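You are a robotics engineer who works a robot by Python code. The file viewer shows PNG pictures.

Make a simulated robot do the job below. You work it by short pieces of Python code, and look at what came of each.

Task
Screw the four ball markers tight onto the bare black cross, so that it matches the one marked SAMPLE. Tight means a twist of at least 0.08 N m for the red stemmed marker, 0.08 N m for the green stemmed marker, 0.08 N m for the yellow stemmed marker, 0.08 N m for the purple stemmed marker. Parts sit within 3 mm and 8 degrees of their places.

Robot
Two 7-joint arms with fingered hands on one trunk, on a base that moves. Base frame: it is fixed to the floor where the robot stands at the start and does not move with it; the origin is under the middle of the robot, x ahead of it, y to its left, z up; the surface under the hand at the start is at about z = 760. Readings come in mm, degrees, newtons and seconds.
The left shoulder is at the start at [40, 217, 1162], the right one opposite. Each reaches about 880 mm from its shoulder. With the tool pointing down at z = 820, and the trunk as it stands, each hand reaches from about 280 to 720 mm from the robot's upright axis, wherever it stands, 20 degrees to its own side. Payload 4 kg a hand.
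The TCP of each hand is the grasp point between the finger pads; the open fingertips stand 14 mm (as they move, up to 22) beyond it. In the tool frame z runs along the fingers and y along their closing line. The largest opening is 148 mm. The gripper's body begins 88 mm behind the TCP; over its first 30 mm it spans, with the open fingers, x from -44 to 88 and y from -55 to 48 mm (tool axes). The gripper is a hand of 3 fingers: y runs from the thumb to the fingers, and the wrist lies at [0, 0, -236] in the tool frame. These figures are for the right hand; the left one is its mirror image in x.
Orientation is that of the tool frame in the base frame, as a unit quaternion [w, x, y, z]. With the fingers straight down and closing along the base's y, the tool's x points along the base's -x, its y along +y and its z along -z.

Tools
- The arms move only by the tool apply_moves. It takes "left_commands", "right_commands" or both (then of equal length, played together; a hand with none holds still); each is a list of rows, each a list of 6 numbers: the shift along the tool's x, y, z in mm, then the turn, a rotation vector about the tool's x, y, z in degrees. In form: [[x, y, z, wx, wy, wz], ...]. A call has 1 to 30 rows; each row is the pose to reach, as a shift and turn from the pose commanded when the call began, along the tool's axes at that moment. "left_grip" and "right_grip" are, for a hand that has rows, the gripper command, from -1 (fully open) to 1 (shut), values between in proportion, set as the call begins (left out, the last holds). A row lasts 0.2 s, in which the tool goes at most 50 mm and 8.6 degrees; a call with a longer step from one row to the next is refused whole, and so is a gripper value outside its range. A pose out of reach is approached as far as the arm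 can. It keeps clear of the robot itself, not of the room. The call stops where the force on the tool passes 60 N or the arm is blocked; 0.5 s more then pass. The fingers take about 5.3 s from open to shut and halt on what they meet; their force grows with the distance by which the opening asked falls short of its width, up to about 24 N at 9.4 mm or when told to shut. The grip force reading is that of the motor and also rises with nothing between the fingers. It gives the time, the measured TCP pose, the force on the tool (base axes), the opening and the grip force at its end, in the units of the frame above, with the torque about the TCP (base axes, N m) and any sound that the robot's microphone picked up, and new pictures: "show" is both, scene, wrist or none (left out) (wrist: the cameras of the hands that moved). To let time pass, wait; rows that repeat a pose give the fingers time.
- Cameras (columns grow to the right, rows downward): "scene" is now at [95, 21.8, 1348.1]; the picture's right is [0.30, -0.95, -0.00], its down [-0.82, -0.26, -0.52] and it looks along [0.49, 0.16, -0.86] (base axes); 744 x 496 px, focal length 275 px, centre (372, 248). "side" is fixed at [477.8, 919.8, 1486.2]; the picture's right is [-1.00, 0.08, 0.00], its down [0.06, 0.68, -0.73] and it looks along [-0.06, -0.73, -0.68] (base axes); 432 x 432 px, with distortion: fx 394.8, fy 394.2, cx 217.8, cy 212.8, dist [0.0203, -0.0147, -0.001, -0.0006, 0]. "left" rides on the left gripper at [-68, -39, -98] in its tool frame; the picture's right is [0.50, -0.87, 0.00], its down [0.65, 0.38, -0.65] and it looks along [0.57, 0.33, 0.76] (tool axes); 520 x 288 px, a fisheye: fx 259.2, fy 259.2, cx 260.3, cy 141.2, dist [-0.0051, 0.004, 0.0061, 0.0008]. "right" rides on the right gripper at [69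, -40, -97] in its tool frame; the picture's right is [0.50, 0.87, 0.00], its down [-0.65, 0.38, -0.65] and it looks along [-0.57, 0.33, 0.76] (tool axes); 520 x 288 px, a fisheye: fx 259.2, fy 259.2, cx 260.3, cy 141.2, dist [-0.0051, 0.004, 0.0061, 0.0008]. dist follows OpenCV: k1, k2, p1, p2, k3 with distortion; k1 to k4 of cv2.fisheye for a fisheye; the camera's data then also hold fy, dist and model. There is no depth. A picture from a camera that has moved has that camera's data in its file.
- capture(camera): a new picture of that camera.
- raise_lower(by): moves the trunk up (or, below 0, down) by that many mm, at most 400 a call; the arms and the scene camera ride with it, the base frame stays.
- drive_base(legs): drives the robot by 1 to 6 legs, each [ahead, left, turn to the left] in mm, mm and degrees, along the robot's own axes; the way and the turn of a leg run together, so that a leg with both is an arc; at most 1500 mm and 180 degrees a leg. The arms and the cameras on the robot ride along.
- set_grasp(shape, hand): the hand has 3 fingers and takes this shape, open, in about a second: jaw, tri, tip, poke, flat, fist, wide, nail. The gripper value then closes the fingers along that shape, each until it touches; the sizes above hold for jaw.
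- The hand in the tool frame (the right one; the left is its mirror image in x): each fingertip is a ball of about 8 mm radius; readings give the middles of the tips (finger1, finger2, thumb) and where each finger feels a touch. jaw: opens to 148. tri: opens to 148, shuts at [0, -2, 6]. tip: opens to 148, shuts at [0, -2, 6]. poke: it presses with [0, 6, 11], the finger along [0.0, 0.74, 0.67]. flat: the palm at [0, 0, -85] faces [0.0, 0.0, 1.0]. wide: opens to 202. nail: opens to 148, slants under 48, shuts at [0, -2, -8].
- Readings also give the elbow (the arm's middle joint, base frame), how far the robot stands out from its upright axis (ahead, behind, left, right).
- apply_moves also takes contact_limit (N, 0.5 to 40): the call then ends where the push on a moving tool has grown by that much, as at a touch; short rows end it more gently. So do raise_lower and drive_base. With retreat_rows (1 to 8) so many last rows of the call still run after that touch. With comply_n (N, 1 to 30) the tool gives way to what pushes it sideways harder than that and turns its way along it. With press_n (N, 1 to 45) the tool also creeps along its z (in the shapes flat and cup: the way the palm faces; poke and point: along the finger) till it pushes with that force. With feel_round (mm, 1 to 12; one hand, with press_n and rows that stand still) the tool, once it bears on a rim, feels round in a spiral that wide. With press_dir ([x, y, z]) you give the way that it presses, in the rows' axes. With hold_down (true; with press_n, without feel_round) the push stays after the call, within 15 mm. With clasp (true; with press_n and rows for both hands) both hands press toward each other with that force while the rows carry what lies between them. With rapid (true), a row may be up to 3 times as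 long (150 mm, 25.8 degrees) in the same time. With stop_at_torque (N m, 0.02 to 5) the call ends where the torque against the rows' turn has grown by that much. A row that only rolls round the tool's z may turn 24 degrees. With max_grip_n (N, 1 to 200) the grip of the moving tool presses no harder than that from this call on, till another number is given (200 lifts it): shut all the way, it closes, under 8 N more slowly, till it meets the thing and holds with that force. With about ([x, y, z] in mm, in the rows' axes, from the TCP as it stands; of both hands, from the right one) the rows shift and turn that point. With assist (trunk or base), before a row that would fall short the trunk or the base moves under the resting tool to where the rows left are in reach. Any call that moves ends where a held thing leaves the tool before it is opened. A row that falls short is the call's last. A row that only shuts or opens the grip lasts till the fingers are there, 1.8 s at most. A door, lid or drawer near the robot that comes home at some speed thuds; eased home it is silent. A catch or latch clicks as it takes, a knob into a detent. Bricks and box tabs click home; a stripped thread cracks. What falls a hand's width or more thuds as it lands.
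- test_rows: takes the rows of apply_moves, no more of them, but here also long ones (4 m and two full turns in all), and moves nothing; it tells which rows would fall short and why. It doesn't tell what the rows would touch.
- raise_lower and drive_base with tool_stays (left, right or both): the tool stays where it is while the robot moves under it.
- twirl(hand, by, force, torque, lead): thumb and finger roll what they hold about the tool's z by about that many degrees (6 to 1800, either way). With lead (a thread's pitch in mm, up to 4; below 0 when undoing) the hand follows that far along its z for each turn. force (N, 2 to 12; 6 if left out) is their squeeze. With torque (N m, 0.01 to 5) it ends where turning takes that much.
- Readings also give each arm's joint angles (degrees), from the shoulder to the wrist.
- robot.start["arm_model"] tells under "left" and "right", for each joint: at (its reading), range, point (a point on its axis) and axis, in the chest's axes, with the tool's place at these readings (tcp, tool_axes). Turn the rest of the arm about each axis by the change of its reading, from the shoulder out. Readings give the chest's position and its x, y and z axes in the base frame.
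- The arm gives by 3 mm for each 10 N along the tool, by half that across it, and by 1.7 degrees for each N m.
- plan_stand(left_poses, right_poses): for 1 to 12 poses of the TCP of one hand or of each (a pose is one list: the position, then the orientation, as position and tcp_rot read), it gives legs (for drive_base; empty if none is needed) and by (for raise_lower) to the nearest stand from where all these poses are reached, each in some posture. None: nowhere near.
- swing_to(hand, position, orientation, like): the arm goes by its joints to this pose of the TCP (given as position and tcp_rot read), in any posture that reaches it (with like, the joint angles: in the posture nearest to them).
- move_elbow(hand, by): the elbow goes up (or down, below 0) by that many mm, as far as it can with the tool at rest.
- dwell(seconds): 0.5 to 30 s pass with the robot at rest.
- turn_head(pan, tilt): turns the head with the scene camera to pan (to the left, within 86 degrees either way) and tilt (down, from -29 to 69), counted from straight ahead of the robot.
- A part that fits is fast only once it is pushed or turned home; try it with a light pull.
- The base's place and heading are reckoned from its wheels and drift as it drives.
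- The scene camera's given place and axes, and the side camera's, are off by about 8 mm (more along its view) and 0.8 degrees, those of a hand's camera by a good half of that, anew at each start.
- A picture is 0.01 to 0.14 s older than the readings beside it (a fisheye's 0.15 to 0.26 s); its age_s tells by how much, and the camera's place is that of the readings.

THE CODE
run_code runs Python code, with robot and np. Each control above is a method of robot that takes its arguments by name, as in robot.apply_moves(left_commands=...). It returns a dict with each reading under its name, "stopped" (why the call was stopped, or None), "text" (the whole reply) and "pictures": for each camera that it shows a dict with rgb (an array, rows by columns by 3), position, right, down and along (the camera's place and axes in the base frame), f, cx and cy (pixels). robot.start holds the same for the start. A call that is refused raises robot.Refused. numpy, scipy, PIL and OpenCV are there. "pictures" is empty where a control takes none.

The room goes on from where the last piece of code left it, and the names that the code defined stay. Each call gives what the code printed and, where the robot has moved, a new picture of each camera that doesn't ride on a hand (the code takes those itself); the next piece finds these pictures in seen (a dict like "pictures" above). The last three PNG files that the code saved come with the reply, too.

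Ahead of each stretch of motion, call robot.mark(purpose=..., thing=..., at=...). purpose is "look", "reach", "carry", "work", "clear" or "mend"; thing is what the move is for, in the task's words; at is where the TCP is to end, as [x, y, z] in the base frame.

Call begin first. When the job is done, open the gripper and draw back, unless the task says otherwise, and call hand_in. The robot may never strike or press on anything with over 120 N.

Request:
begin()

```text
The code runs in /workdir/runs/start0.
time_s: 0.0
left_position: [361.4, 271.4, 1075.3]
left_tcp_rot: [0.0, 0.0, 1.0, 0.0]
left_wrist_force: [0.6, -0.2, 0.4]
left_ft_torque: [0.02, -0.02, 0.01]
left_finger_gap: 147.7
left_grip_force: 0.1
left_shape: jaw
left_fingertips: [[-71.2, 40.9, 5.4], [70.8, 40.4, 5.4], [0.1, -81.2, 5.4]]
left_joint angles: [111.2, 59.1, -84.8, 125.8, -112.8, 127.8, -65.9]
left_elbow: [240.1, 514.6, 1238.6]
right_position: [397.2, -381.1, 1016.4]
right_tcp_rot: [0.0, 0.0, 1.0, 0.0]
right_wrist_force: [0.1, 0.1, -0.1]
right_ft_torque: [0.03, 0.02, 0.01]
right_finger_gap: 147.8
right_grip_force: 0.2
right_shape: jaw
right_fingertips: [[71.2, 40.5, 6.0], [-70.9, 41.4, 5.3], [0.0, -81.5, 6.5]]
right_joint angles: [97.6, 71.2, -81.2, 116.0, -127.4, 129.6, 89.3]
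right_elbow: [184.5, -553.3, 1187.2]
trunk travel left (down, up): [-333.0, 173.0]
robot x, y, heading: [1.6, 0.2, 0.0]
stands out: [479.0, 276.0, 579.0, 623.0]
chest position: [3.8, -0.2, 1160.0]
chest axes: [[1.0, 0.0, -0.0035], [0.0, 1.0, 0.0004], [0.0035, -0.0004, 1.0]]
head pan, tilt: [17.6, 58.6]
at 0 s; pictures: scene, side
```

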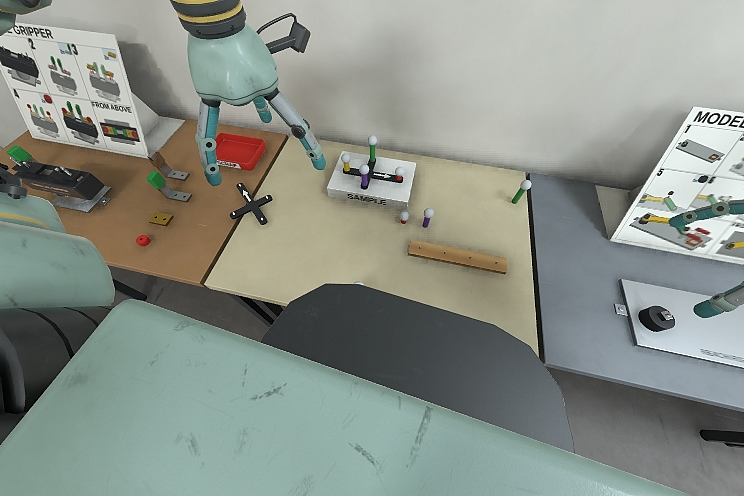

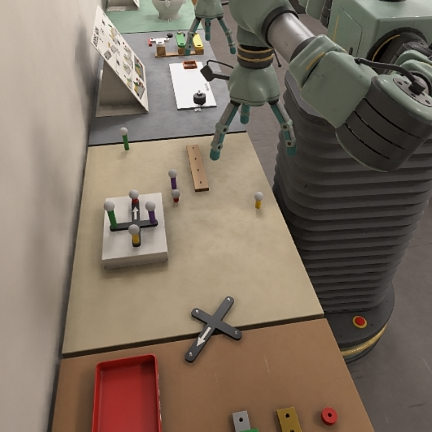

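```python
from PIL import Image
import cv2, json
print(robot.start.keys())
for k,v in robot.start['pictures'].items():
    print(k,{a:(b if a!='rgb' else b.shape) for a,b in v.items()})
print(robot.start['arm_model'])
def crop(pic,box,s,name):
    im=Image.fromarray(pic['rgb']).crop(box)
    im=im.resize((int(im.width*s),int(im.height*s)),Image.BICUBIC); im.save(name)
P=robot.start['pictures']
crop(P['scene'],(210,110,550,310),4,'a.png')
crop(P['side'],(80,110,290,380),5,'b.png')
print([m for m in dir(robot) if not m.startswith('_')])
```

```text
dict_keys(['stopped', 'text', 'time_s', 'left_position', 'left_tcp_rot', 'left_wrist_force', 'left_ft_torque', 'left_finger_gap', 'left_grip_force', 'left_shape', 'left_fingertips', 'left_joint angles', 'left_elbow', 'right_position', 'right_tcp_rot', 'right_wrist_force', 'right_ft_torque', 'right_finger_gap', 'right_grip_force', 'right_shape', 'right_fingertips', 'right_joint angles', 'right_elbow', 'trunk travel left (down, up)', 'robot x, y, heading', 'stands out', 'chest position', 'chest axes', 'head pan, tilt', 'pictures', 'arm_model'])
scene {'position': array([  95. ,   21.8, 1348.1]), 'right': array([ 0.3022, -0.9532, -0.0014]), 'down': array([-0.8154, -0.2577, -0.5183]), 'along': array([ 0.4937,  0.1578, -0.8552]), 'f': 275.0, 'cx': 372.0, 'cy': 248.0, 'age_s': 0.047, 'rgb': (496, 744, 3)}
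right {'position': array([ 327. , -418.8, 1115.9]), 'right': array([-4.988e-01,  8.667e-01,  6.000e-04]), 'down': array([0.6561, 0.3771, 0.6537]), 'along': array([ 0.5663,  0.3265, -0.7568]), 'f': 259.2, 'cx': 260.3, 'cy': 141.2, 'fy': 259.2, 'dist': array([-0.0051,  0.004 ,  0.0061,  0.0008]), 'model': 'fisheye', 'age_s': 0.186, 'rgb': (288, 520, 3)}
left {'position': array([ 430.5,  231.5, 1172.3]), 'right': array([-0.5004, -0.8657,  0.0011]), 'down': array([-0.6539,  0.3788,  0.6549]), 'along': array([-0.5674,  0.327 , -0.7557]), 'f': 259.2, 'cx': 260.3, 'cy': 141.2, 'fy': 259.2, 'dist': array([-0.0051,  0.004 ,  0.0061,  0.0008]), 'model': 'fisheye', 'age_s': 0.235, 'rgb': (288, 520, 3)}
side {'position': array([ 477.8,  919.8, 1486.2]), 'right': array([-0.9964,  0.0848,  0.    ]), 'down': array([ 0.0576,  0.6769, -0.7338]), 'along': array([-0.0622, -0.7311, -0.6794]), 'f': 394.8, 'cx': 217.8, 'cy': 212.8, 'fy': 394.2, 'dist': array([ 0.0203, -0.0147, -0.001 , -0.0006,  0.    ]), 'model': 'radial', 'age_s': 0.059, 'rgb': (432, 432, 3)}
{'left': {'at': [111.22, 59.08, -84.8, 125.8, -112.81, 127.82, -65.95], 'range': [[-66.0, 170.0], [-23.0, 147.0], [-147.0, 147.0], [2.0, 144.0], [-164.0, 164.0], [-164.0, 164.0], [-172.0, 172.0]], 'point': [[35.9, 146.8, 0.9], [35.9, 217.0, 0.9], [88.4, 311.0, 21.4], [233.6, 515.0, 81.2], [288.7, 445.4, 111.6], [352.7, 272.2, 151.6], [353.0, 272.2, 96.6]], 'axis': [[0.0, -1.0, 0.0004], [-0.3652, 0.0003, 0.9309], [-0.4783, -0.858, -0.1873], [0.436, -0.0468, -0.8987], [-0.3385, 0.9168, -0.212], [0.3499, 0.7909, 0.5021], [-0.0061, 0.0003, 1.0]], 'slides': [False, False, False, False, False, False, False], 'tcp': [354.1, 272.1, -84.0], 'tool_axes': [[-1.0, 0.0, -0.0061], [0.0, 1.0, -0.0003], [0.0061, -0.0003, -1.0]]}, 'right': {'at': [97.63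, 71.22, -81.18, 115.99, -127.41, 129.59, 89.31], 'range': [[-66.0, 170.0], [-23.0, 147.0], [-147.0, 147.0], [2.0, 144.0], [-164.0, 164.0], [-164.0, 164.0], [-172.0, 172.0]], 'point': [[35.9, -146.0, 1.0], [35.9, -216.1, 1.0], [70.9, -319.9, 5.9], [179.7, -552.4, 25.6], [260.2, -511.4, 51.0], [387.6, -379.0, 94.8], [387.9, -379.1, 39.8]], 'axis': [[0.0, -1.0, 0.0004], [0.1362, -0.0004, -0.9907], [0.3189, -0.9467, 0.0442], [-0.2784, -0.049, 0.9592], [0.6746, 0.7009, 0.2316], [0.0136, 0.8658, -0.5002], [0.006, -0.0002, -1.0]], 'slides': [False, False, False, False, False, False, False], 'tcp': [389.0, -379.1, -140.9], 'tool_axes': [[-1.0, 0.0002, -0.006], [0.0002, 1.0, -0.0002], [0.006, -0.0002, -1.0]]}}
['Refused', 'start']
at 0 s; pictures: a.png, b.png
```

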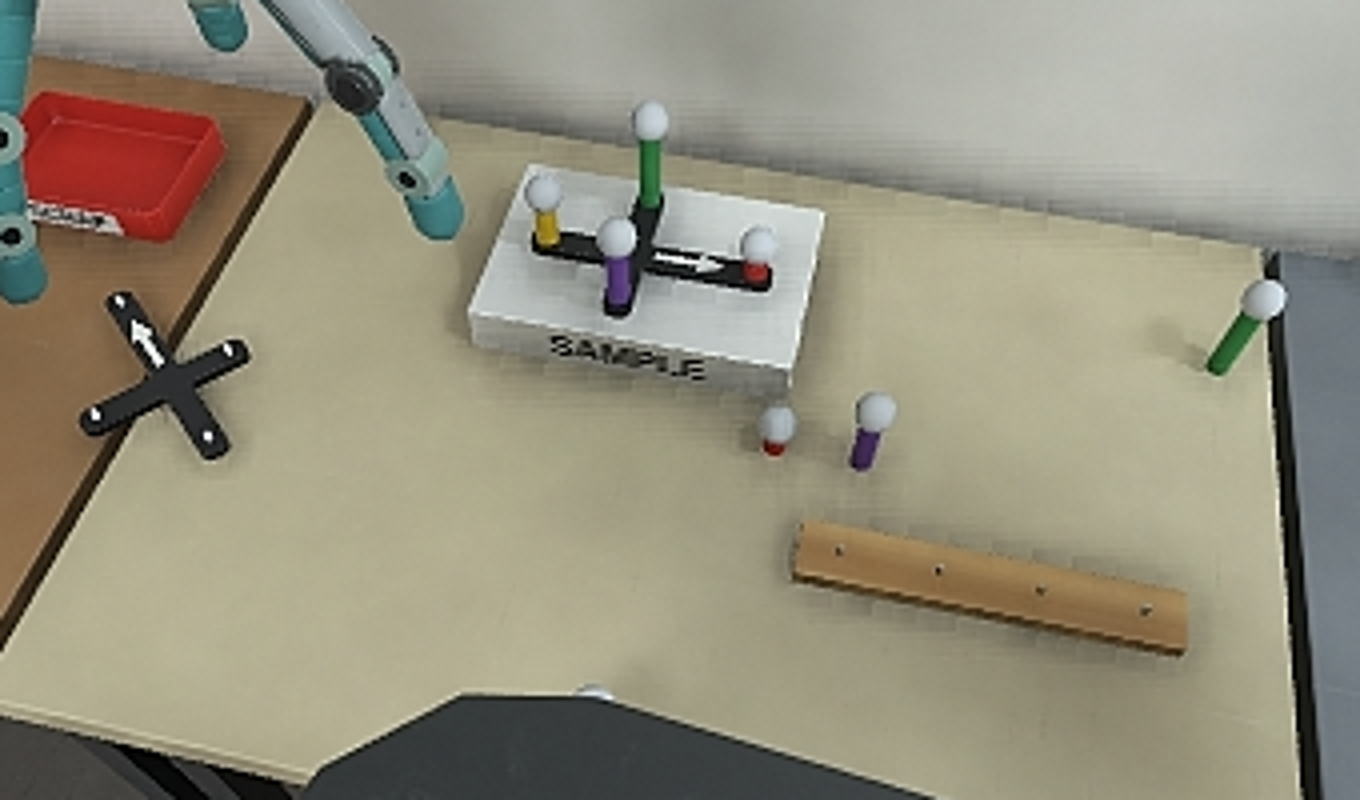

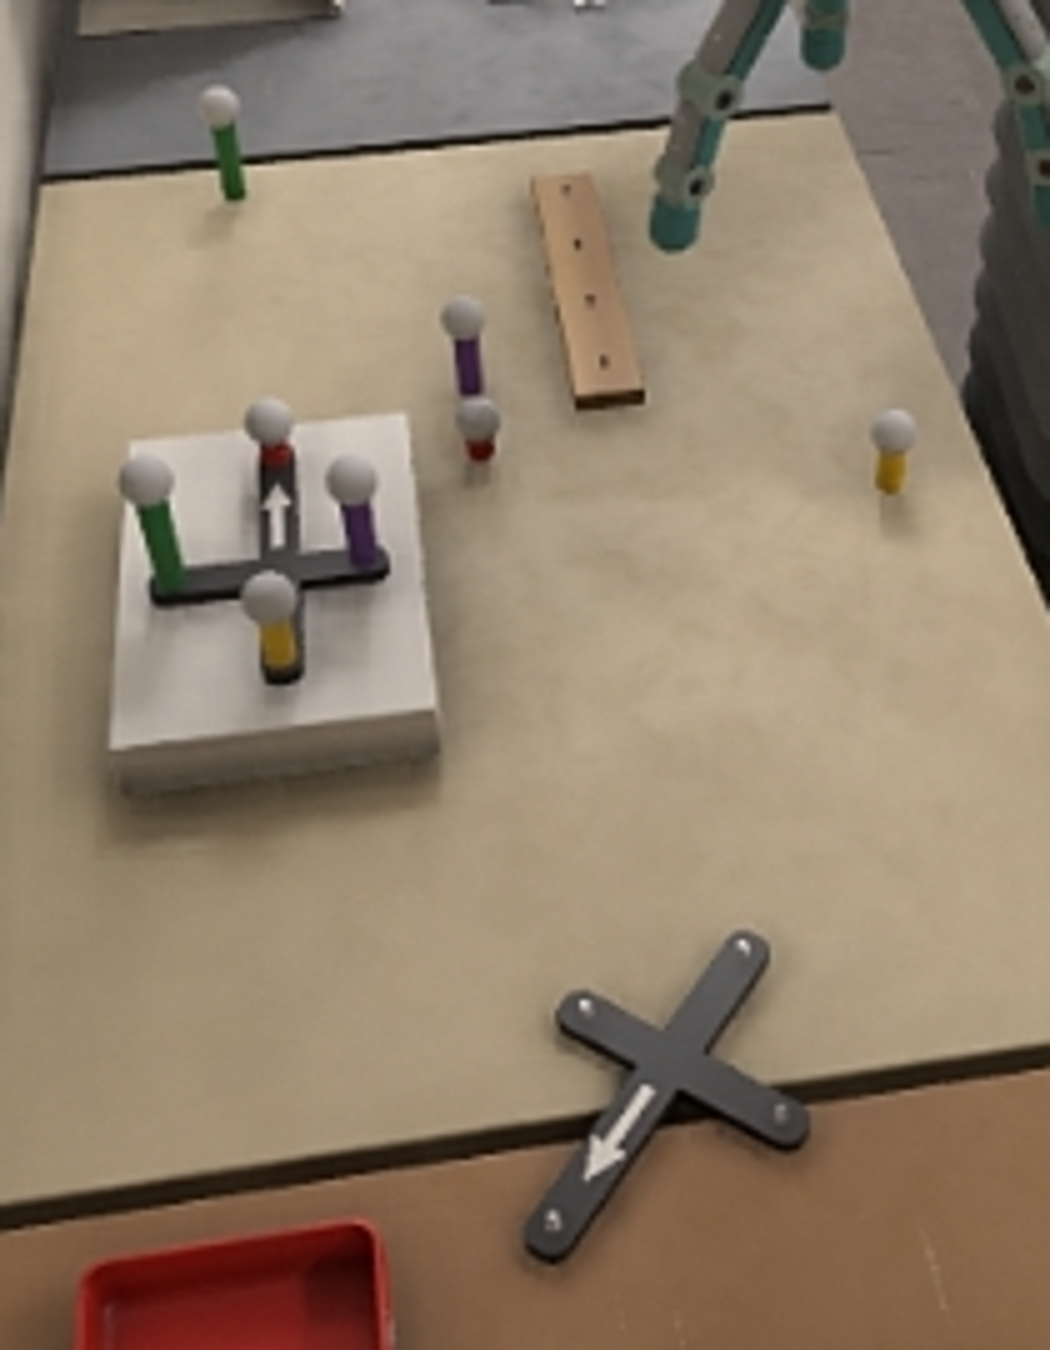

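```python
def ray(pic,u,v):
    f=pic['f']; fy=pic.get('fy',f)
    K=np.array([[f,0,pic['cx']],[0,fy,pic['cy']],[0,0,1.]])
    pt=np.array([[[u,v]]],float)
    m=pic.get('model')
    if m=='fisheye': x,y=cv2.fisheye.undistortPoints(pt,K,np.array(pic['dist'],float))[0,0]
    elif m: x,y=cv2.undistortPoints(pt,K,np.array(pic['dist'],float))[0,0]
    else: x,y=(u-pic['cx'])/f,(v-pic['cy'])/fy
    d=x*np.array(pic['right'])+y*np.array(pic['down'])+np.array(pic['along'])
    return np.array(pic['position'],float),d/np.linalg.norm(d)
def proj(pic,p):
    p=np.atleast_2d(np.array(p,float))-np.array(pic['position'])
    c=np.stack([p@pic['right'],p@pic['down'],p@pic['along']],1)
    f=pic['f']; fy=pic.get('fy',f)
    K=np.array([[f,0,pic['cx']],[0,fy,pic['cy']],[0,0,1.]])
    m=pic.get('model')
    if m=='fisheye': r=cv2.fisheye.projectPoints(c[None],np.zeros(3),np.zeros(3),K,np.array(pic['dist'],float))[0]
    else: r=cv2.projectPoints(c,np.zeros(3),np.zeros(3),K,np.array(pic['dist'],float) if m else None)[0]
    return r.reshape(-1,2).squeeze()
def onz(pic,u,v,z):
    o,d=ray(pic,u,v); return o+d*(z-o[2])/d[2]
def tri(rays):
    A=np.zeros((3,3));b=np.zeros(3)
    for o,d in rays:
        M=np.eye(3)-np.outer(d,d);A+=M;b+=M@o
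    p=np.linalg.solve(A,b)
    return p,[round(float(np.linalg.norm(np.cross(p-o,d))),1) for o,d in rays]
np.set_printoptions(precision=2,suppress=True)
sc=lambda x,y:(210+x/4-.5,110+y/4-.5)
sd=lambda x,y:(80+x/5-.5,110+y/5-.5)
pts={'Sred':((759,245),(268,421)),'Sgreen':((651,120),(147,480)),'Syel':((543,192),(268,598)),'Spur':((617,238),(351,480)),
'red':((777,424),(477,418)),'pur':((876,411),(463,317)),'green':((1264,300),(218,106)),'yel':((593,704),(893,430)),
'greenfoot':((1217,368),(234,194)),'redfoot':((774,449),(481,453)),
'st_arrow':((120,301),(553,1220)),'st_tail':((208,437),(742,946)),'st_short':((229,350),(586,1006)),'st_long':((95,414),(781,1113)),
'h1':((839,551),(604,361)),'h4':((1146,610),(566,189))}
for k,(a,b) in pts.items():
    print(k,*tri([ray(P['scene'],*sc(*a)),ray(P['side'],*sd(*b))]))
for n in ('left','right'):
    crop(P[n],(0,0,520,288),2,n+'.png')
```

```text
Sred [632.63 121.59 834.2 ] [5.5, 5.5]
Sgreen [676.62 210.09 876.47] [6.5, 6.5]
Syel [620.72 266.83 849.49] [6.0, 6.0]
Spur [583.86 202.39 861.09] [5.3, 5.3]
red [527.91  78.22 791.37] [4.5, 4.5]
pur [533.67  20.8  818.47] [5.1, 5.1]
green [ 685.32 -195.89  831.46] [4.6, 4.6]
yel [306.07 124.45 804.58] [4.4, 4.4]
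greenfoot [ 685.62 -195.02  766.03] [4.5, 4.5]
redfoot [527.69  77.64 765.37] [4.6, 4.6]
st_arrow [503.29 545.06 780.28] [5.1, 5.1]
st_tail [417.87 427.47 778.8 ] [3.9, 3.9]
st_short [486.57 450.78 779.07] [5.2, 5.2]
st_long [411.39 507.57 779.29] [4.7, 4.7]
h1 [455.12  19.95 779.94] [4.0, 4.0]
h4 [ 469.61 -159.49  780.36] [3.7, 3.7]
at 0 s; pictures: left.png, right.png
```

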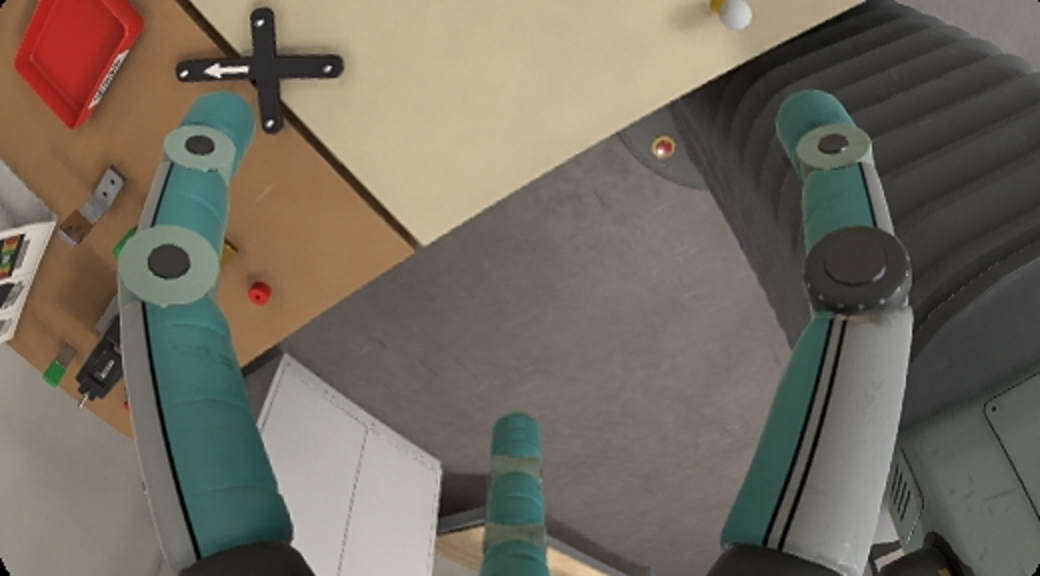

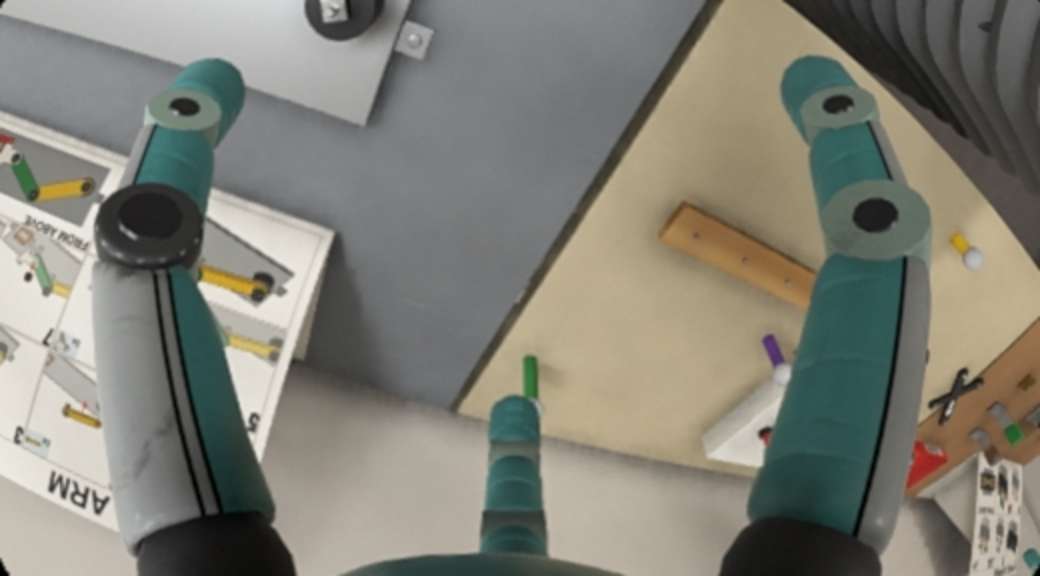

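```python
for uv in [(246,132),(290,240),(325,316),(370,431),(87,147),(62,352)]:
    print('side',uv,onz(P['side'],*uv,762))
for uv in [(205,285),(286,303),(540,360),(289,135),(526,172),(700,398)]:
    print('scene',uv,onz(P['scene'],*uv,762))
for uv in [(213,123),(430,1),(122,184)]:
    print('left',uv,onz(P['left'],*uv,762))
crop(P['side'],(200,0,432,432),3,'b.png')
crop(P['scene'],(0,0,744,496),2,'a.png')
dn=[0,0,1,0]
R=[[685,-196,836]+dn,[528,78,797]+dn,[534,21,824]+dn,[306,124,810]+dn,[503,545,810]+dn,[411,507,850]+dn]
print(robot.plan_stand(right_poses=R))
print(robot.plan_stand(right_poses=R[1:]))
print(robot.plan_stand(right_poses=R[:1]))
```

```text
side (246, 132) [ 279.24 -261.98  762.  ]
side (290, 240) [239.33 256.27 762.  ]
side (325, 316) [214.06 478.35 762.  ]
side (370, 431) [201.85 702.5  762.  ]
side (87, 147) [ 811.95 -212.65  762.  ]
side (62, 352) [747.7  513.36 762.  ]
scene (205, 285) [222.15 467.03 762.  ]
scene (286, 303) [239.39 269.07 762.  ]
scene (540, 360) [ 285.16 -269.    762.  ]
scene (289, 135) [768.53 525.33 762.  ]
scene (526, 172) [ 825.44 -228.82  762.  ]
scene (700, 398) [ 305.55 -554.06  762.  ]
left (213, 123) [211.48 466.74 762.  ]
left (430, 1) [252.58  -3.77 762.  ]
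left (122, 184) [179.07 822.21 762.  ]
{'stopped': None, 'text': 'legs: None\nby: None', 'legs': None, 'by': None, 'pictures': {}}
{'stopped': None, 'text': 'legs: [[-75.0, 375.0, 0.0], [0.0, 0.0, 30.0]]\nby: 0.0', 'legs': [[-75.0, 375.0, 0.0], [0.0, 0.0, 30.0]], 'by': 0.0, 'pictures': {}}
{'stopped': None, 'text': 'legs: [[75.0, 0.0, 0.0], [0.0, 0.0, 30.0]]\nby: -300.0', 'legs': [[75.0, 0.0, 0.0], [0.0, 0.0, 30.0]], 'by': -300.0, 'pictures': {}}
at 0 s; pictures: scene, side, b.png, a.png
```

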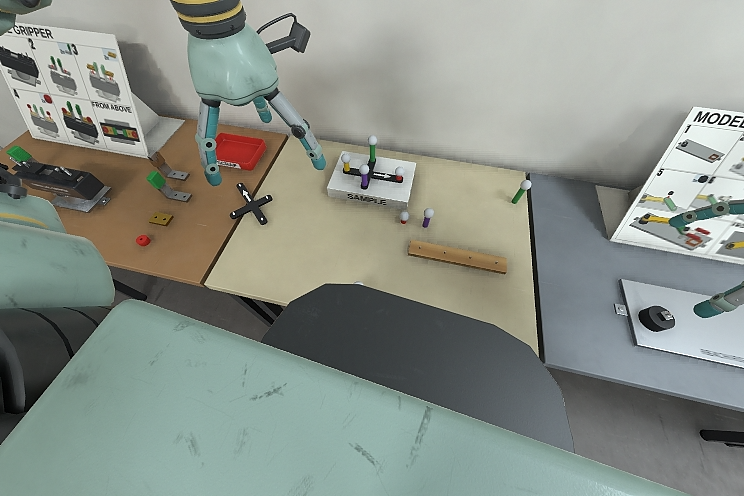

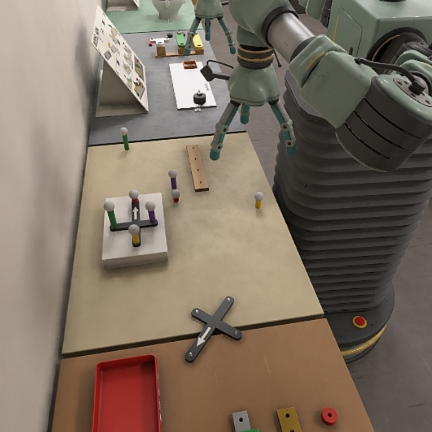

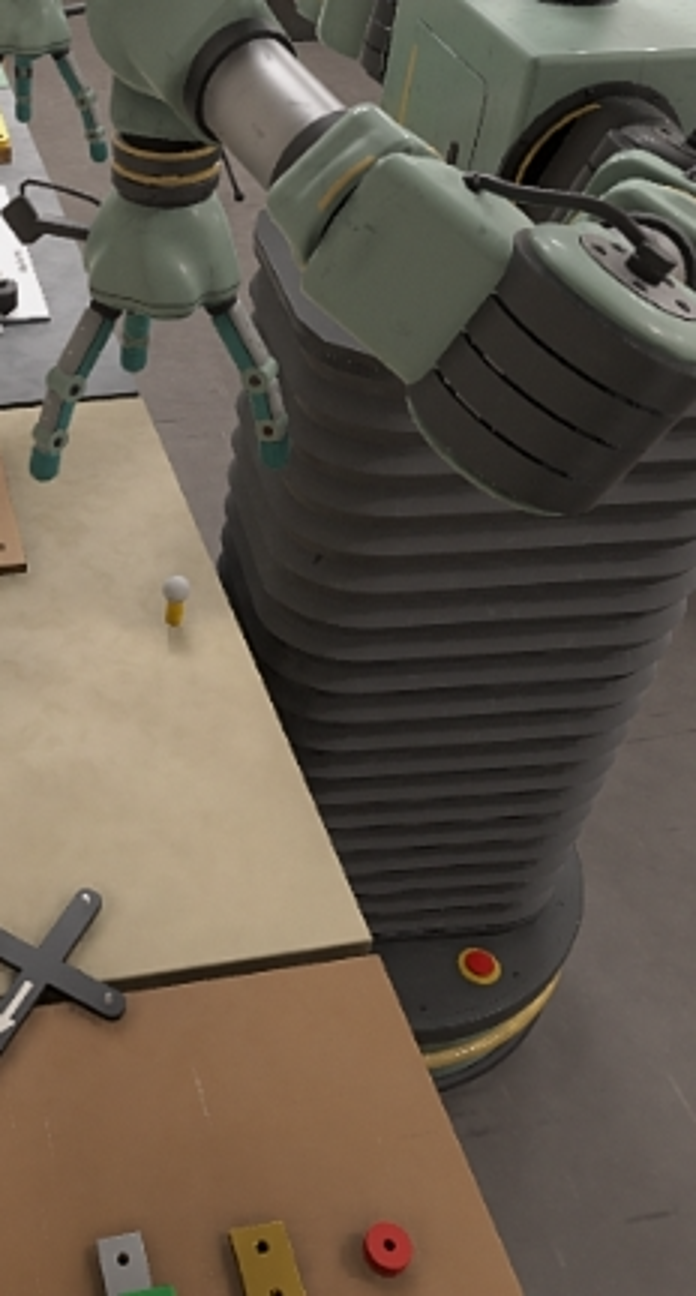

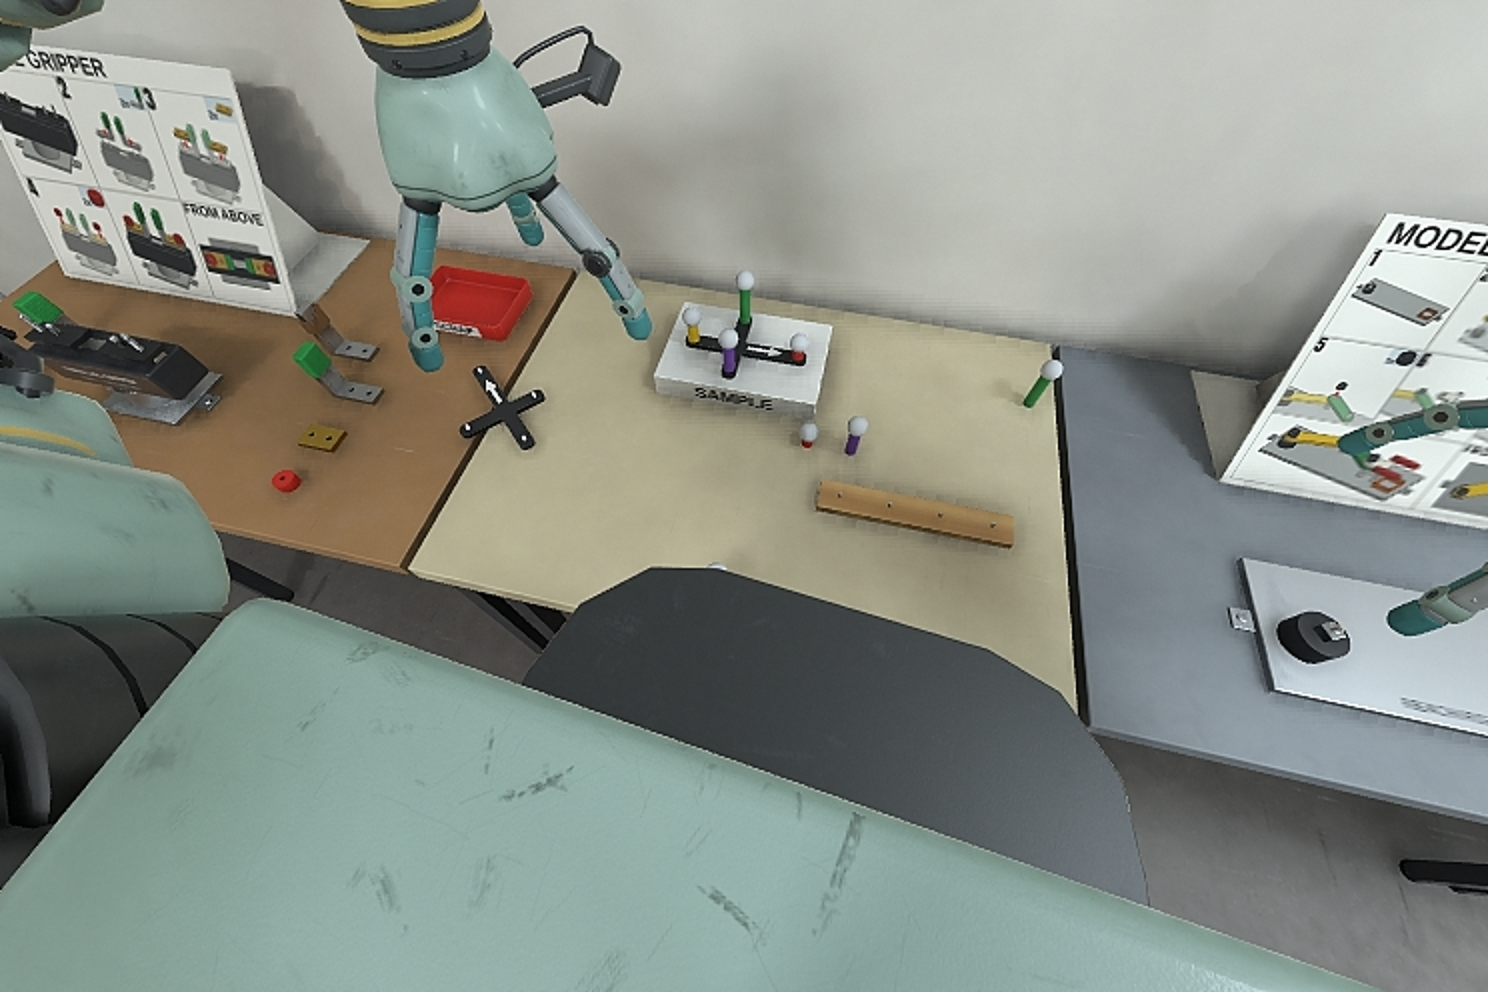

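```python
for z in (950,1000,1030,1060):
    print(z,[onz(P['scene'],*uv,z)[:2].round(0).tolist() for uv in [(262,341),(290,301),(325,284),(362,284),(494,325),(531,347),(562,390),(574,450)]])
for z in (1000,1030):
    print(z,proj(P['side'],[onz(P['scene'],*uv,z) for uv in [(262,341),(290,301),(325,284),(362,284),(494,325),(531,347)]])*3-[600,0])
from scipy.spatial.transform import Rotation as Rot, Slerp
from scipy.optimize import least_squares
AM=robot.start['arm_model']
def fk(h,q):
    m=AM[h]; R=np.eye(3); t=np.zeros(3); pts=[]
    for i in range(7):
        p=np.array(m['point'][i]); a=np.array(m['axis'][i]); a=a/np.linalg.norm(a)
        pts.append(R@p+t)
        Ri=Rot.from_rotvec(a*np.radians(q[i]-m['at'][i])).as_matrix()
        t=t+R@(p-Ri@p); R=R@Ri
    return R@np.array(m['tcp'])+t, R@np.array(m['tool_axes']).T, np.array(pts)
def q2R(q): return Rot.from_quat([q[1],q[2],q[3],q[0]]).as_matrix()
def R2q(R):
    q=Rot.from_matrix(R).as_quat(); return [float(q[3]),float(q[0]),float(q[1]),float(q[2])]
RD=q2R([0,0,1,0])
def Rz(a): return Rot.from_euler('z',a,degrees=True).as_matrix()
def row(p0,R0,p,R):
    return [float(x) for x in np.r_[R0.T@(np.array(p)-p0),Rot.from_matrix(R0.T@R).as_rotvec(degrees=True)]]
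p0=np.array(robot.start['right_position'])
for x in (640,660,670,685):
    print(x,robot.test_rows(right_commands=[row(p0,RD,[x,-196,900],RD),row(p0,RD,[x,-196,836],RD)])['text'])
```

```text
950 [[133.0, 196.0], [198.0, 185.0], [240.0, 146.0], [257.0, 90.0], [254.0, -112.0], [238.0, -164.0], [195.0, -203.0], [133.0, -214.0]]
1000 [[128.0, 175.0], [185.0, 165.0], [221.0, 130.0], [237.0, 82.0], [234.0, -95.0], [220.0, -140.0], [182.0, -175.0], [128.0, -184.0]]
1030 [[125.0, 161.0], [177.0, 153.0], [211.0, 121.0], [225.0, 77.0], [222.0, -85.0], [209.0, -127.0], [175.0, -158.0], [125.0, -166.0]]
1060 [[122.0, 148.0], [169.0, 140.0], [200.0, 111.0], [212.0, 71.0], [210.0, -75.0], [199.0, -113.0], [167.0, -141.0], [122.0, -149.0]]
1000 [[431.28 416.39]
 [353.63 413.11]
 [295.39 391.3 ]
 [262.74 360.73]
 [224.62 262.69]
 [229.97 240.83]]
1030 [[438.2  372.04]
 [366.32 369.19]
 [312.03 349.99]
 [281.12 322.95]
 [243.36 235.22]
 [247.85 215.46]]
640 every row is in reach
right fingertips at the last pose, as now bent (base frame): [[567.0, -153.0, 832.0], [709.0, -153.0, 832.0], [638.0, -276.0, 832.0]]
660 every row is in reach
right fingertips at the last pose, as now bent (base frame): [[587.0, -153.0, 832.0], [729.0, -153.0, 832.0], [658.0, -276.0, 832.0]]
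670 every row is in reach
right fingertips at the last pose, as now bent (base frame): [[597.0, -153.0, 832.0], [739.0, -153.0, 832.0], [668.0, -276.0, 832.0]]
685 right hand would fall short: row 2 (row 2: the arm is stretched; short by 11.0 mm and 0.0 degrees; the last pose is in reach with the trunk moved by -50.0 mm; with assist the robot looks for a place from which the rows are in reach)
right fingertips at the last pose, as now bent (base frame): [[612.0, -153.0, 832.0], [754.0, -153.0, 832.0], [683.0, -276.0, 832.0]]
at 0 s; pictures: scene, side
```

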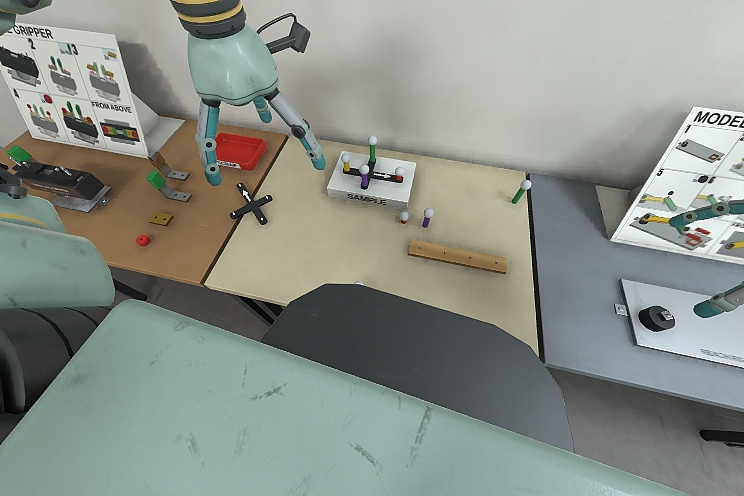

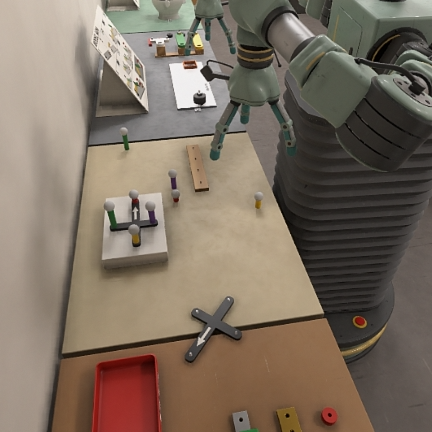

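```python
for z in (0,40,300):
    print(z,[onz(P['scene'],*uv,z)[:2].round(0).tolist() for uv in [(240,297),(270,323),(265,303),(280,313),(117,283),(146,298),(701,435),(743,440)]])
crop(P['scene'],(90,250,330,370),5,'a.png')
crop(P['scene'],(540,340,744,496),5,'b.png')
print(onz(P['left'],663/2,147/2,250),tri([ray(P['left'],663/2,147/2),ray(P['side'],359.5,321)]))
```

```text
0 [[385.0, 832.0], [311.0, 619.0], [395.0, 693.0], [371.0, 595.0], [256.0, 1500.0], [233.0, 1293.0], [430.0, -1269.0], [462.0, -1425.0]]
40 [[376.0, 808.0], [304.0, 601.0], [386.0, 673.0], [363.0, 578.0], [251.0, 1456.0], [229.0, 1255.0], [420.0, -1231.0], [451.0, -1382.0]]
300 [[320.0, 652.0], [263.0, 486.0], [328.0, 544.0], [309.0, 468.0], [220.0, 1171.0], [202.0, 1010.0], [356.0, -982.0], [381.0, -1103.0]]
[-94.47 204.78 250.  ] (array([-82.47, 205.63, 267.35]), [1.9, 1.9])
at 0 s; pictures: a.png, b.png
```

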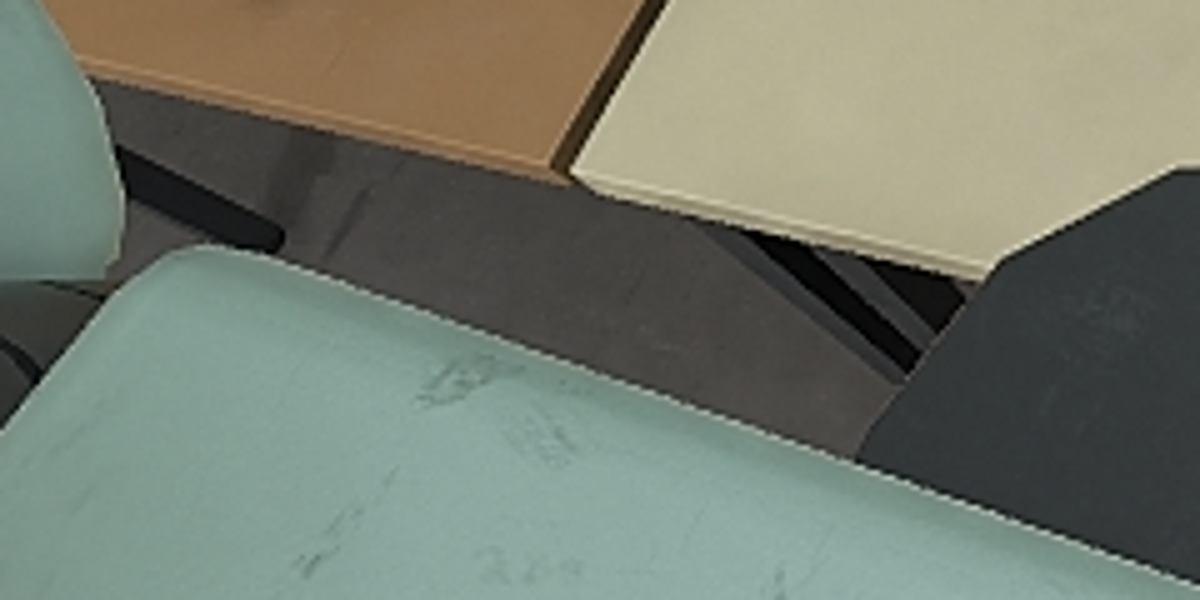

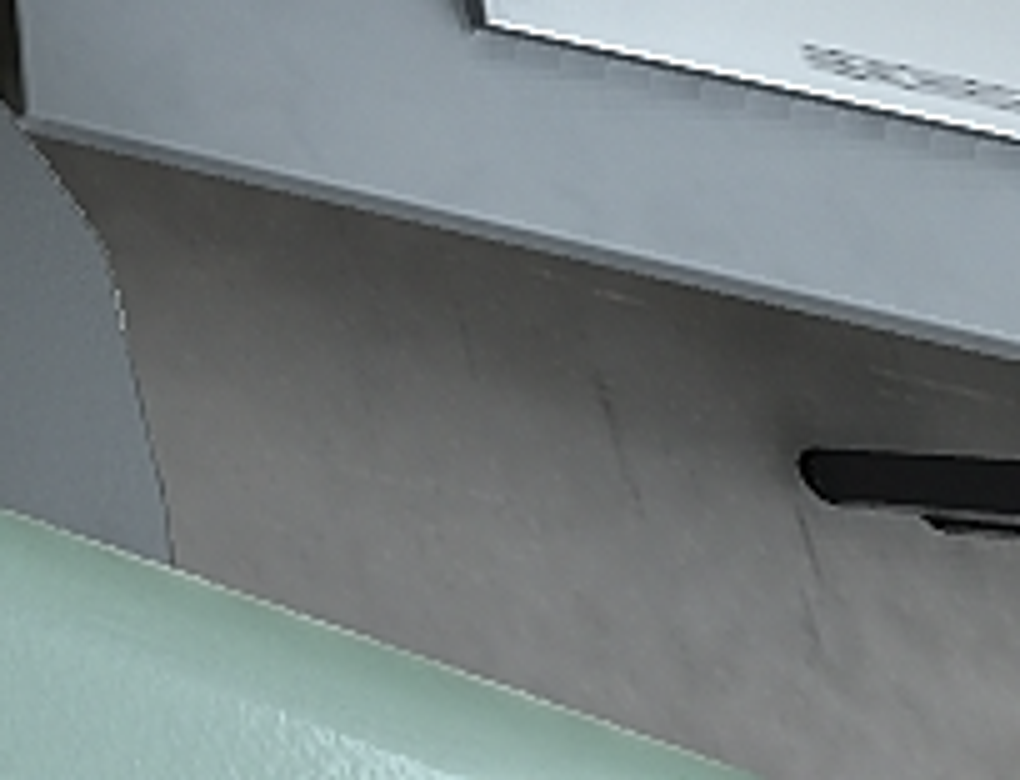

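```python
LOG=[]; S=dict(robot.start)
def upd(r,show=True,hands=('right',)):
    global S
    S.update({k:v for k,v in r.items() if k!='pictures'}); LOG.append(r)
    if show:
        print('t',r.get('time_s'),'stopped:',r.get('stopped'))
        for h in hands:
            print(h,*[f"{k}={S.get(h+'_'+k)}" for k in ('position','tcp_rot','wrist_force','ft_torque','finger_gap','grip_force','fingertips','joint angles','elbow')],sep='\n  ')
        known=set(robot.start.keys())
        for k in r:
            if k not in known: print(' ',k,r[k])
    return r
def pose(h): return np.array(S[h+'_position'],float), q2R(S[h+'_tcp_rot'])
def path_rows(h,pts,R1,vmax=42,wmax=7.5,nmin=3,start=None):
    p0,R0=start if start else pose(h)
    C=np.array([p0]+[np.array(p,float) for p in pts])
    for _ in range(3):   # round the corners
        if len(C)>2:
            N=[C[0]]
            for i in range(len(C)-1):
                if i>0: N.append(.75*C[i]+.25*C[i+1])
                if i<len(C)-2: N.append(.25*C[i]+.75*C[i+1])
            C=np.array(N+[C[-1]])
    L=np.r_[0,np.cumsum(np.linalg.norm(np.diff(C,axis=0),axis=1))]
    w=Rot.from_matrix(R0.T@R1).as_rotvec(degrees=True)
    for n in range(nmin,31):
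        t=(np.arange(n)+.5)/n; v=np.minimum(1,np.minimum(t/.2,(1-t)/.3)); s=np.cumsum(v)/v.sum()
        m=v.max()/v.sum()
        if m*L[-1]<=vmax and m*np.linalg.norm(w)<=wmax: break
    return [[float(x) for x in np.r_[R0.T@(np.array([np.interp(si*L[-1],L,C[:,k]) for k in range(3)])-p0),w*si]] for si in s]
def go(h,pts,R1,grip=None,vmax=42,wmax=7.5,nmin=3,hold=0,**kw):
    rows=path_rows(h,pts,R1,vmax,wmax,nmin); rows+= [rows[-1]]*hold
    a={h+'_commands':rows}
    if grip is not None: a[h+'_grip']=grip
    return upd(robot.apply_moves(**a,**kw),hands=(h,))
PIC={}
def cap(cam,name,s=2.5,box=None):
    r=robot.capture(camera=cam); p=r['pictures'][cam]; p['S']=dict(S); PIC[name]=p
    crop(p,box or (0,0,p['rgb'].shape[1],p['rgb'].shape[0]),s,name+'.png'); return p
G=lambda gap:1-gap/74
for k in P: P[k]['S']=dict(robot.start); PIC['s_'+k]=P[k]
robot.mark(purpose='reach',thing='green stemmed marker',at=[685,-196,838])
r=upd(robot.drive_base(legs=[[-8,15,12]]),hands=('left','right')); print(r['text'])
r=upd(robot.set_grasp(shape='tip',hand='right'))
RG=Rz(25)@RD
print(robot.test_rows(right_commands=[row(*pose('right'),[660,-205,930],RG),row(*pose('right'),[685,-196,880],RG),row(*pose('right'),[695,-196,832],RG)])['text'])
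cap('right','g0')
```

```text
t 1.7 stopped: None
left
  position=[287.2, 356.3, 1074.6]
  tcp_rot=[-0.001, -0.105, 0.994, -0.001]
  wrist_force=[0.4, 0.8, 0.3]
  ft_torque=[0.02, -0.01, -0.04]
  finger_gap=147.7
  grip_force=0.1
  fingertips=[[-71.2, 40.9, 5.4], [70.8, 40.4, 5.4], [0.1, -81.2, 5.4]]
  joint angles=[111.2, 59.1, -84.9, 125.8, -112.8, 127.9, -66.0]
  elbow=[114.2, 565.1, 1241.4]
right
  position=[457.9, -273.6, 1017.6]
  tcp_rot=[-0.002, -0.106, 0.994, 0.0]
  wrist_force=[-0.8, -0.3, 0.7]
  ft_torque=[0.0, 0.05, -0.03]
  finger_gap=147.8
  grip_force=0.1
  fingertips=[[71.2, 40.5, 6.0], [-70.9, 41.4, 5.3], [0.0, -81.5, 6.5]]
  joint angles=[97.6, 71.2, -81.2, 116.0, -127.4, 129.6, 89.2]
  elbow=[290.4, -487.9, 1185.7]
time_s: 1.7
left_position: [287.2, 356.3, 1074.6]
left_tcp_rot: [-0.001, -0.105, 0.994, -0.001]
left_wrist_force: [0.4, 0.8, 0.3]
left_ft_torque: [0.02, -0.01, -0.04]
left_finger_gap: 147.7
left_grip_force: 0.1
left_shape: jaw
left_fingertips: [[-71.2, 40.9, 5.4], [70.8, 40.4, 5.4], [0.1, -81.2, 5.4]]
left_joint angles: [111.2, 59.1, -84.9, 125.8, -112.8, 127.9, -66.0]
left_elbow: [114.2, 565.1, 1241.4]
right_position: [457.9, -273.6, 1017.6]
right_tcp_rot: [-0.002, -0.106, 0.994, 0.0]
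right_wrist_force: [-0.8, -0.3, 0.7]
right_ft_torque: [0.0, 0.05, -0.03]
right_finger_gap: 147.8
right_grip_force: 0.1
right_shape: jaw
right_fingertips: [[71.2, 40.5, 6.0], [-70.9, 41.4, 5.3], [0.0, -81.5, 6.5]]
right_joint angles: [97.6, 71.2, -81.2, 116.0, -127.4, 129.6, 89.2]
right_elbow: [290.4, -487.9, 1185.7]
trunk travel left (down, up): [-333.0, 173.0]
robot x, y, heading: [-9.3, 17.5, 12.0]
stands out: [478.0, 276.0, 580.0, 623.0]
chest position: [-5.5, 14.6, 1162.0]
chest axes: [[0.9779, 0.2093, -0.0033], [-0.2093, 0.9779, -0.0003], [0.0031, 0.0009, 1.0]]
head pan, tilt: [17.6, 58.6]
t 2.6 stopped: None
right
  position=[457.6, -274.9, 1016.8]
  tcp_rot=[-0.002, -0.106, 0.994, 0.001]
  wrist_force=[0.5, -0.9, -0.3]
  ft_torque=[0.04, 0.0, 0.01]
  finger_gap=147.8
  grip_force=0.1
  fingertips=[[71.2, 40.5, 6.0], [-70.9, 41.4, 5.3], [0.0, -81.5, 6.5]]
  joint angles=[97.6, 71.2, -81.2, 115.9, -127.4, 129.6, 89.2]
  elbow=[290.4, -487.9, 1185.7]
every row is in reach
right fingertips at the last pose, as now bent (base frame): [[613.0, -189.0, 828.0], [742.0, -129.0, 828.0], [729.0, -271.0, 828.0]]
at 3 s; pictures: scene, side, g0.png
```

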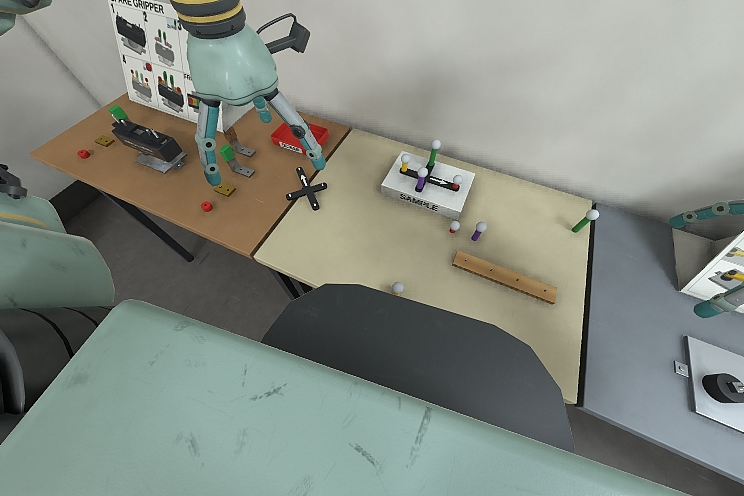

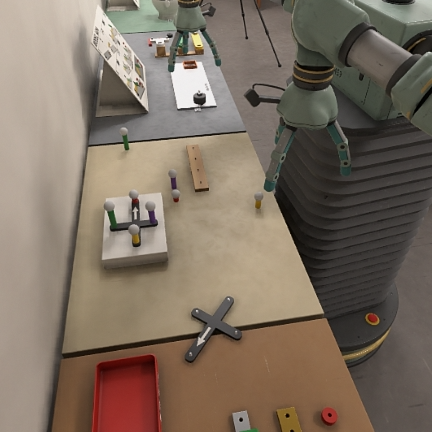

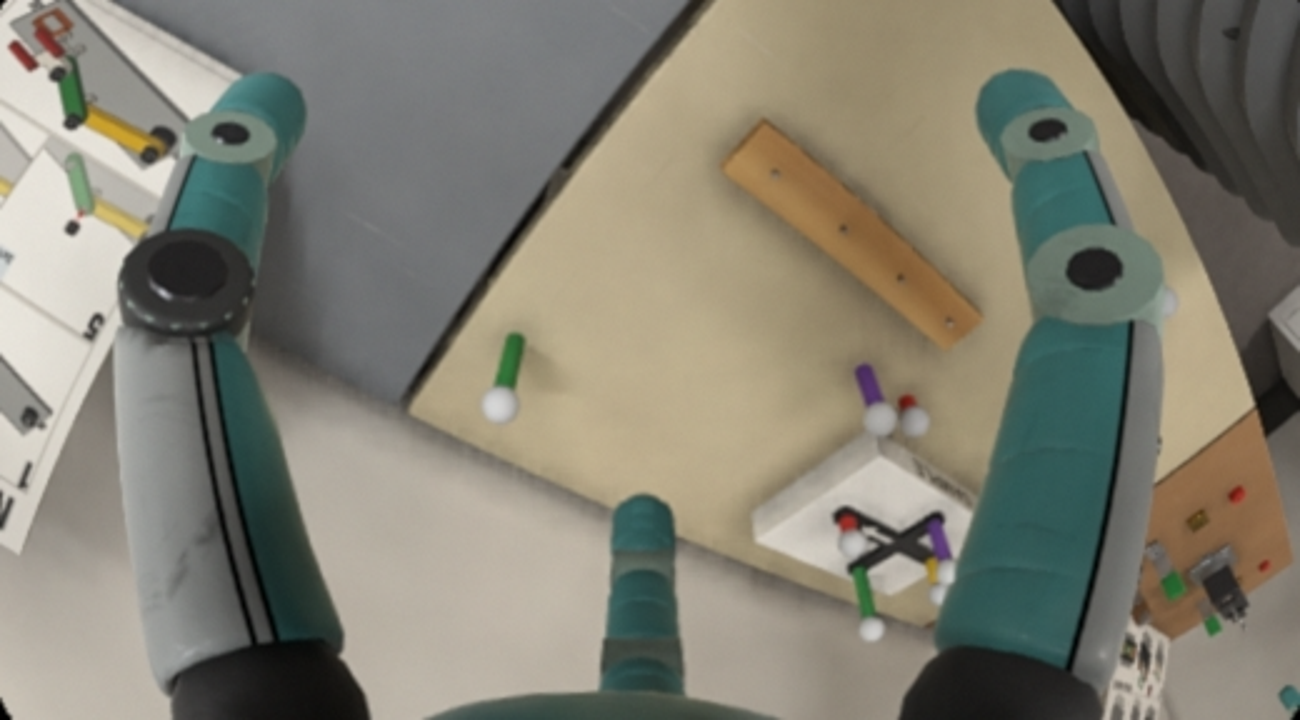

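```python
PIC['sc1']=seen['scene']; PIC['sd1']=seen['side']
print(tri([ray(PIC['g0'],500.5/2.5-.5,404.5/2.5-.5),ray(P['side'],*sd(218,106)),ray(P['scene'],*sc(1264,300))]), onz(PIC['g0'],515/2.5-.5,340/2.5-.5,760))
print(onz(P['scene'],610,240,762))
CMD={'right':(np.array([457.75,-274.25,1017.2]),Rz(12.1)@RD),'left':(np.array([287.2,356.3,1074.8]),Rz(12.1)@RD)}
def go(h,pts,R1,grip=None,vmax=42,wmax=7.5,nmin=3,hold=0,**kw):
    rows=path_rows(h,pts,R1,vmax,wmax,nmin,start=CMD[h]); rows+= [rows[-1]]*hold
    a={h+'_commands':rows}
    if grip is not None: a[h+'_grip']=grip
    r=upd(robot.apply_moves(**a,**kw),hands=(h,))
    CMD[h]=(np.array(pts[-1],float),R1)
    p,R=pose(h); print('  meas-cmd',p-CMD[h][0],Rot.from_matrix(R@R1.T).as_rotvec(degrees=True))
    return r
def cap(cam,name,s=2.5,box=None):
    r=robot.capture(camera=cam); p=r['pictures'][cam]; p['S']=dict(S); p['S'].update({k:v for k,v in r.items() if k!='pictures'}); p['CMD']=dict(CMD); PIC[name]=p
    crop(p,box or (0,0,p['rgb'].shape[1],p['rgb'].shape[0]),s,name+'.png'); return p
PIC['g0']['CMD']=dict(CMD)
robot.mark(purpose='reach',thing='green stemmed marker',at=[685,-196,838])
go('right',[[620,-215,975],[680,-197,900]],RG,grip=G(48),nmin=14)
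p=cap('right','g1'); print(p['S']['text']); print(p['position'])
```

```text
(array([ 686.63, -200.88,  826.08]), [5.0, 3.2, 7.7]) [ 681.79 -204.94  760.  ]
[ 637.65 -437.74  762.  ]
t 6.6 stopped: None
right
  position=[678.4, -198.0, 901.7]
  tcp_rot=[-0.002, -0.216, 0.976, -0.001]
  wrist_force=[-0.1, -0.1, -0.8]
  ft_torque=[0.04, -0.04, 0.0]
  finger_gap=47.2
  grip_force=0.1
  fingertips=[[26.4, 16.4, 5.9], [-26.9, 16.2, 6.6], [1.0, -31.9, 6.0]]
  joint angles=[86.3, 36.4, -86.0, 54.8, -128.6, 109.1, 60.4]
  elbow=[419.2, -313.8, 1143.5]
  right joints allow a turn about the tool's z of [120.0, -230.0]
  meas-cmd [-1.6 -1.   1.7] [-0.16  0.2  -0.04]
taken
[ 634.6 -261.7  999.5]
at 7 s; pictures: scene, side, g1.png
```

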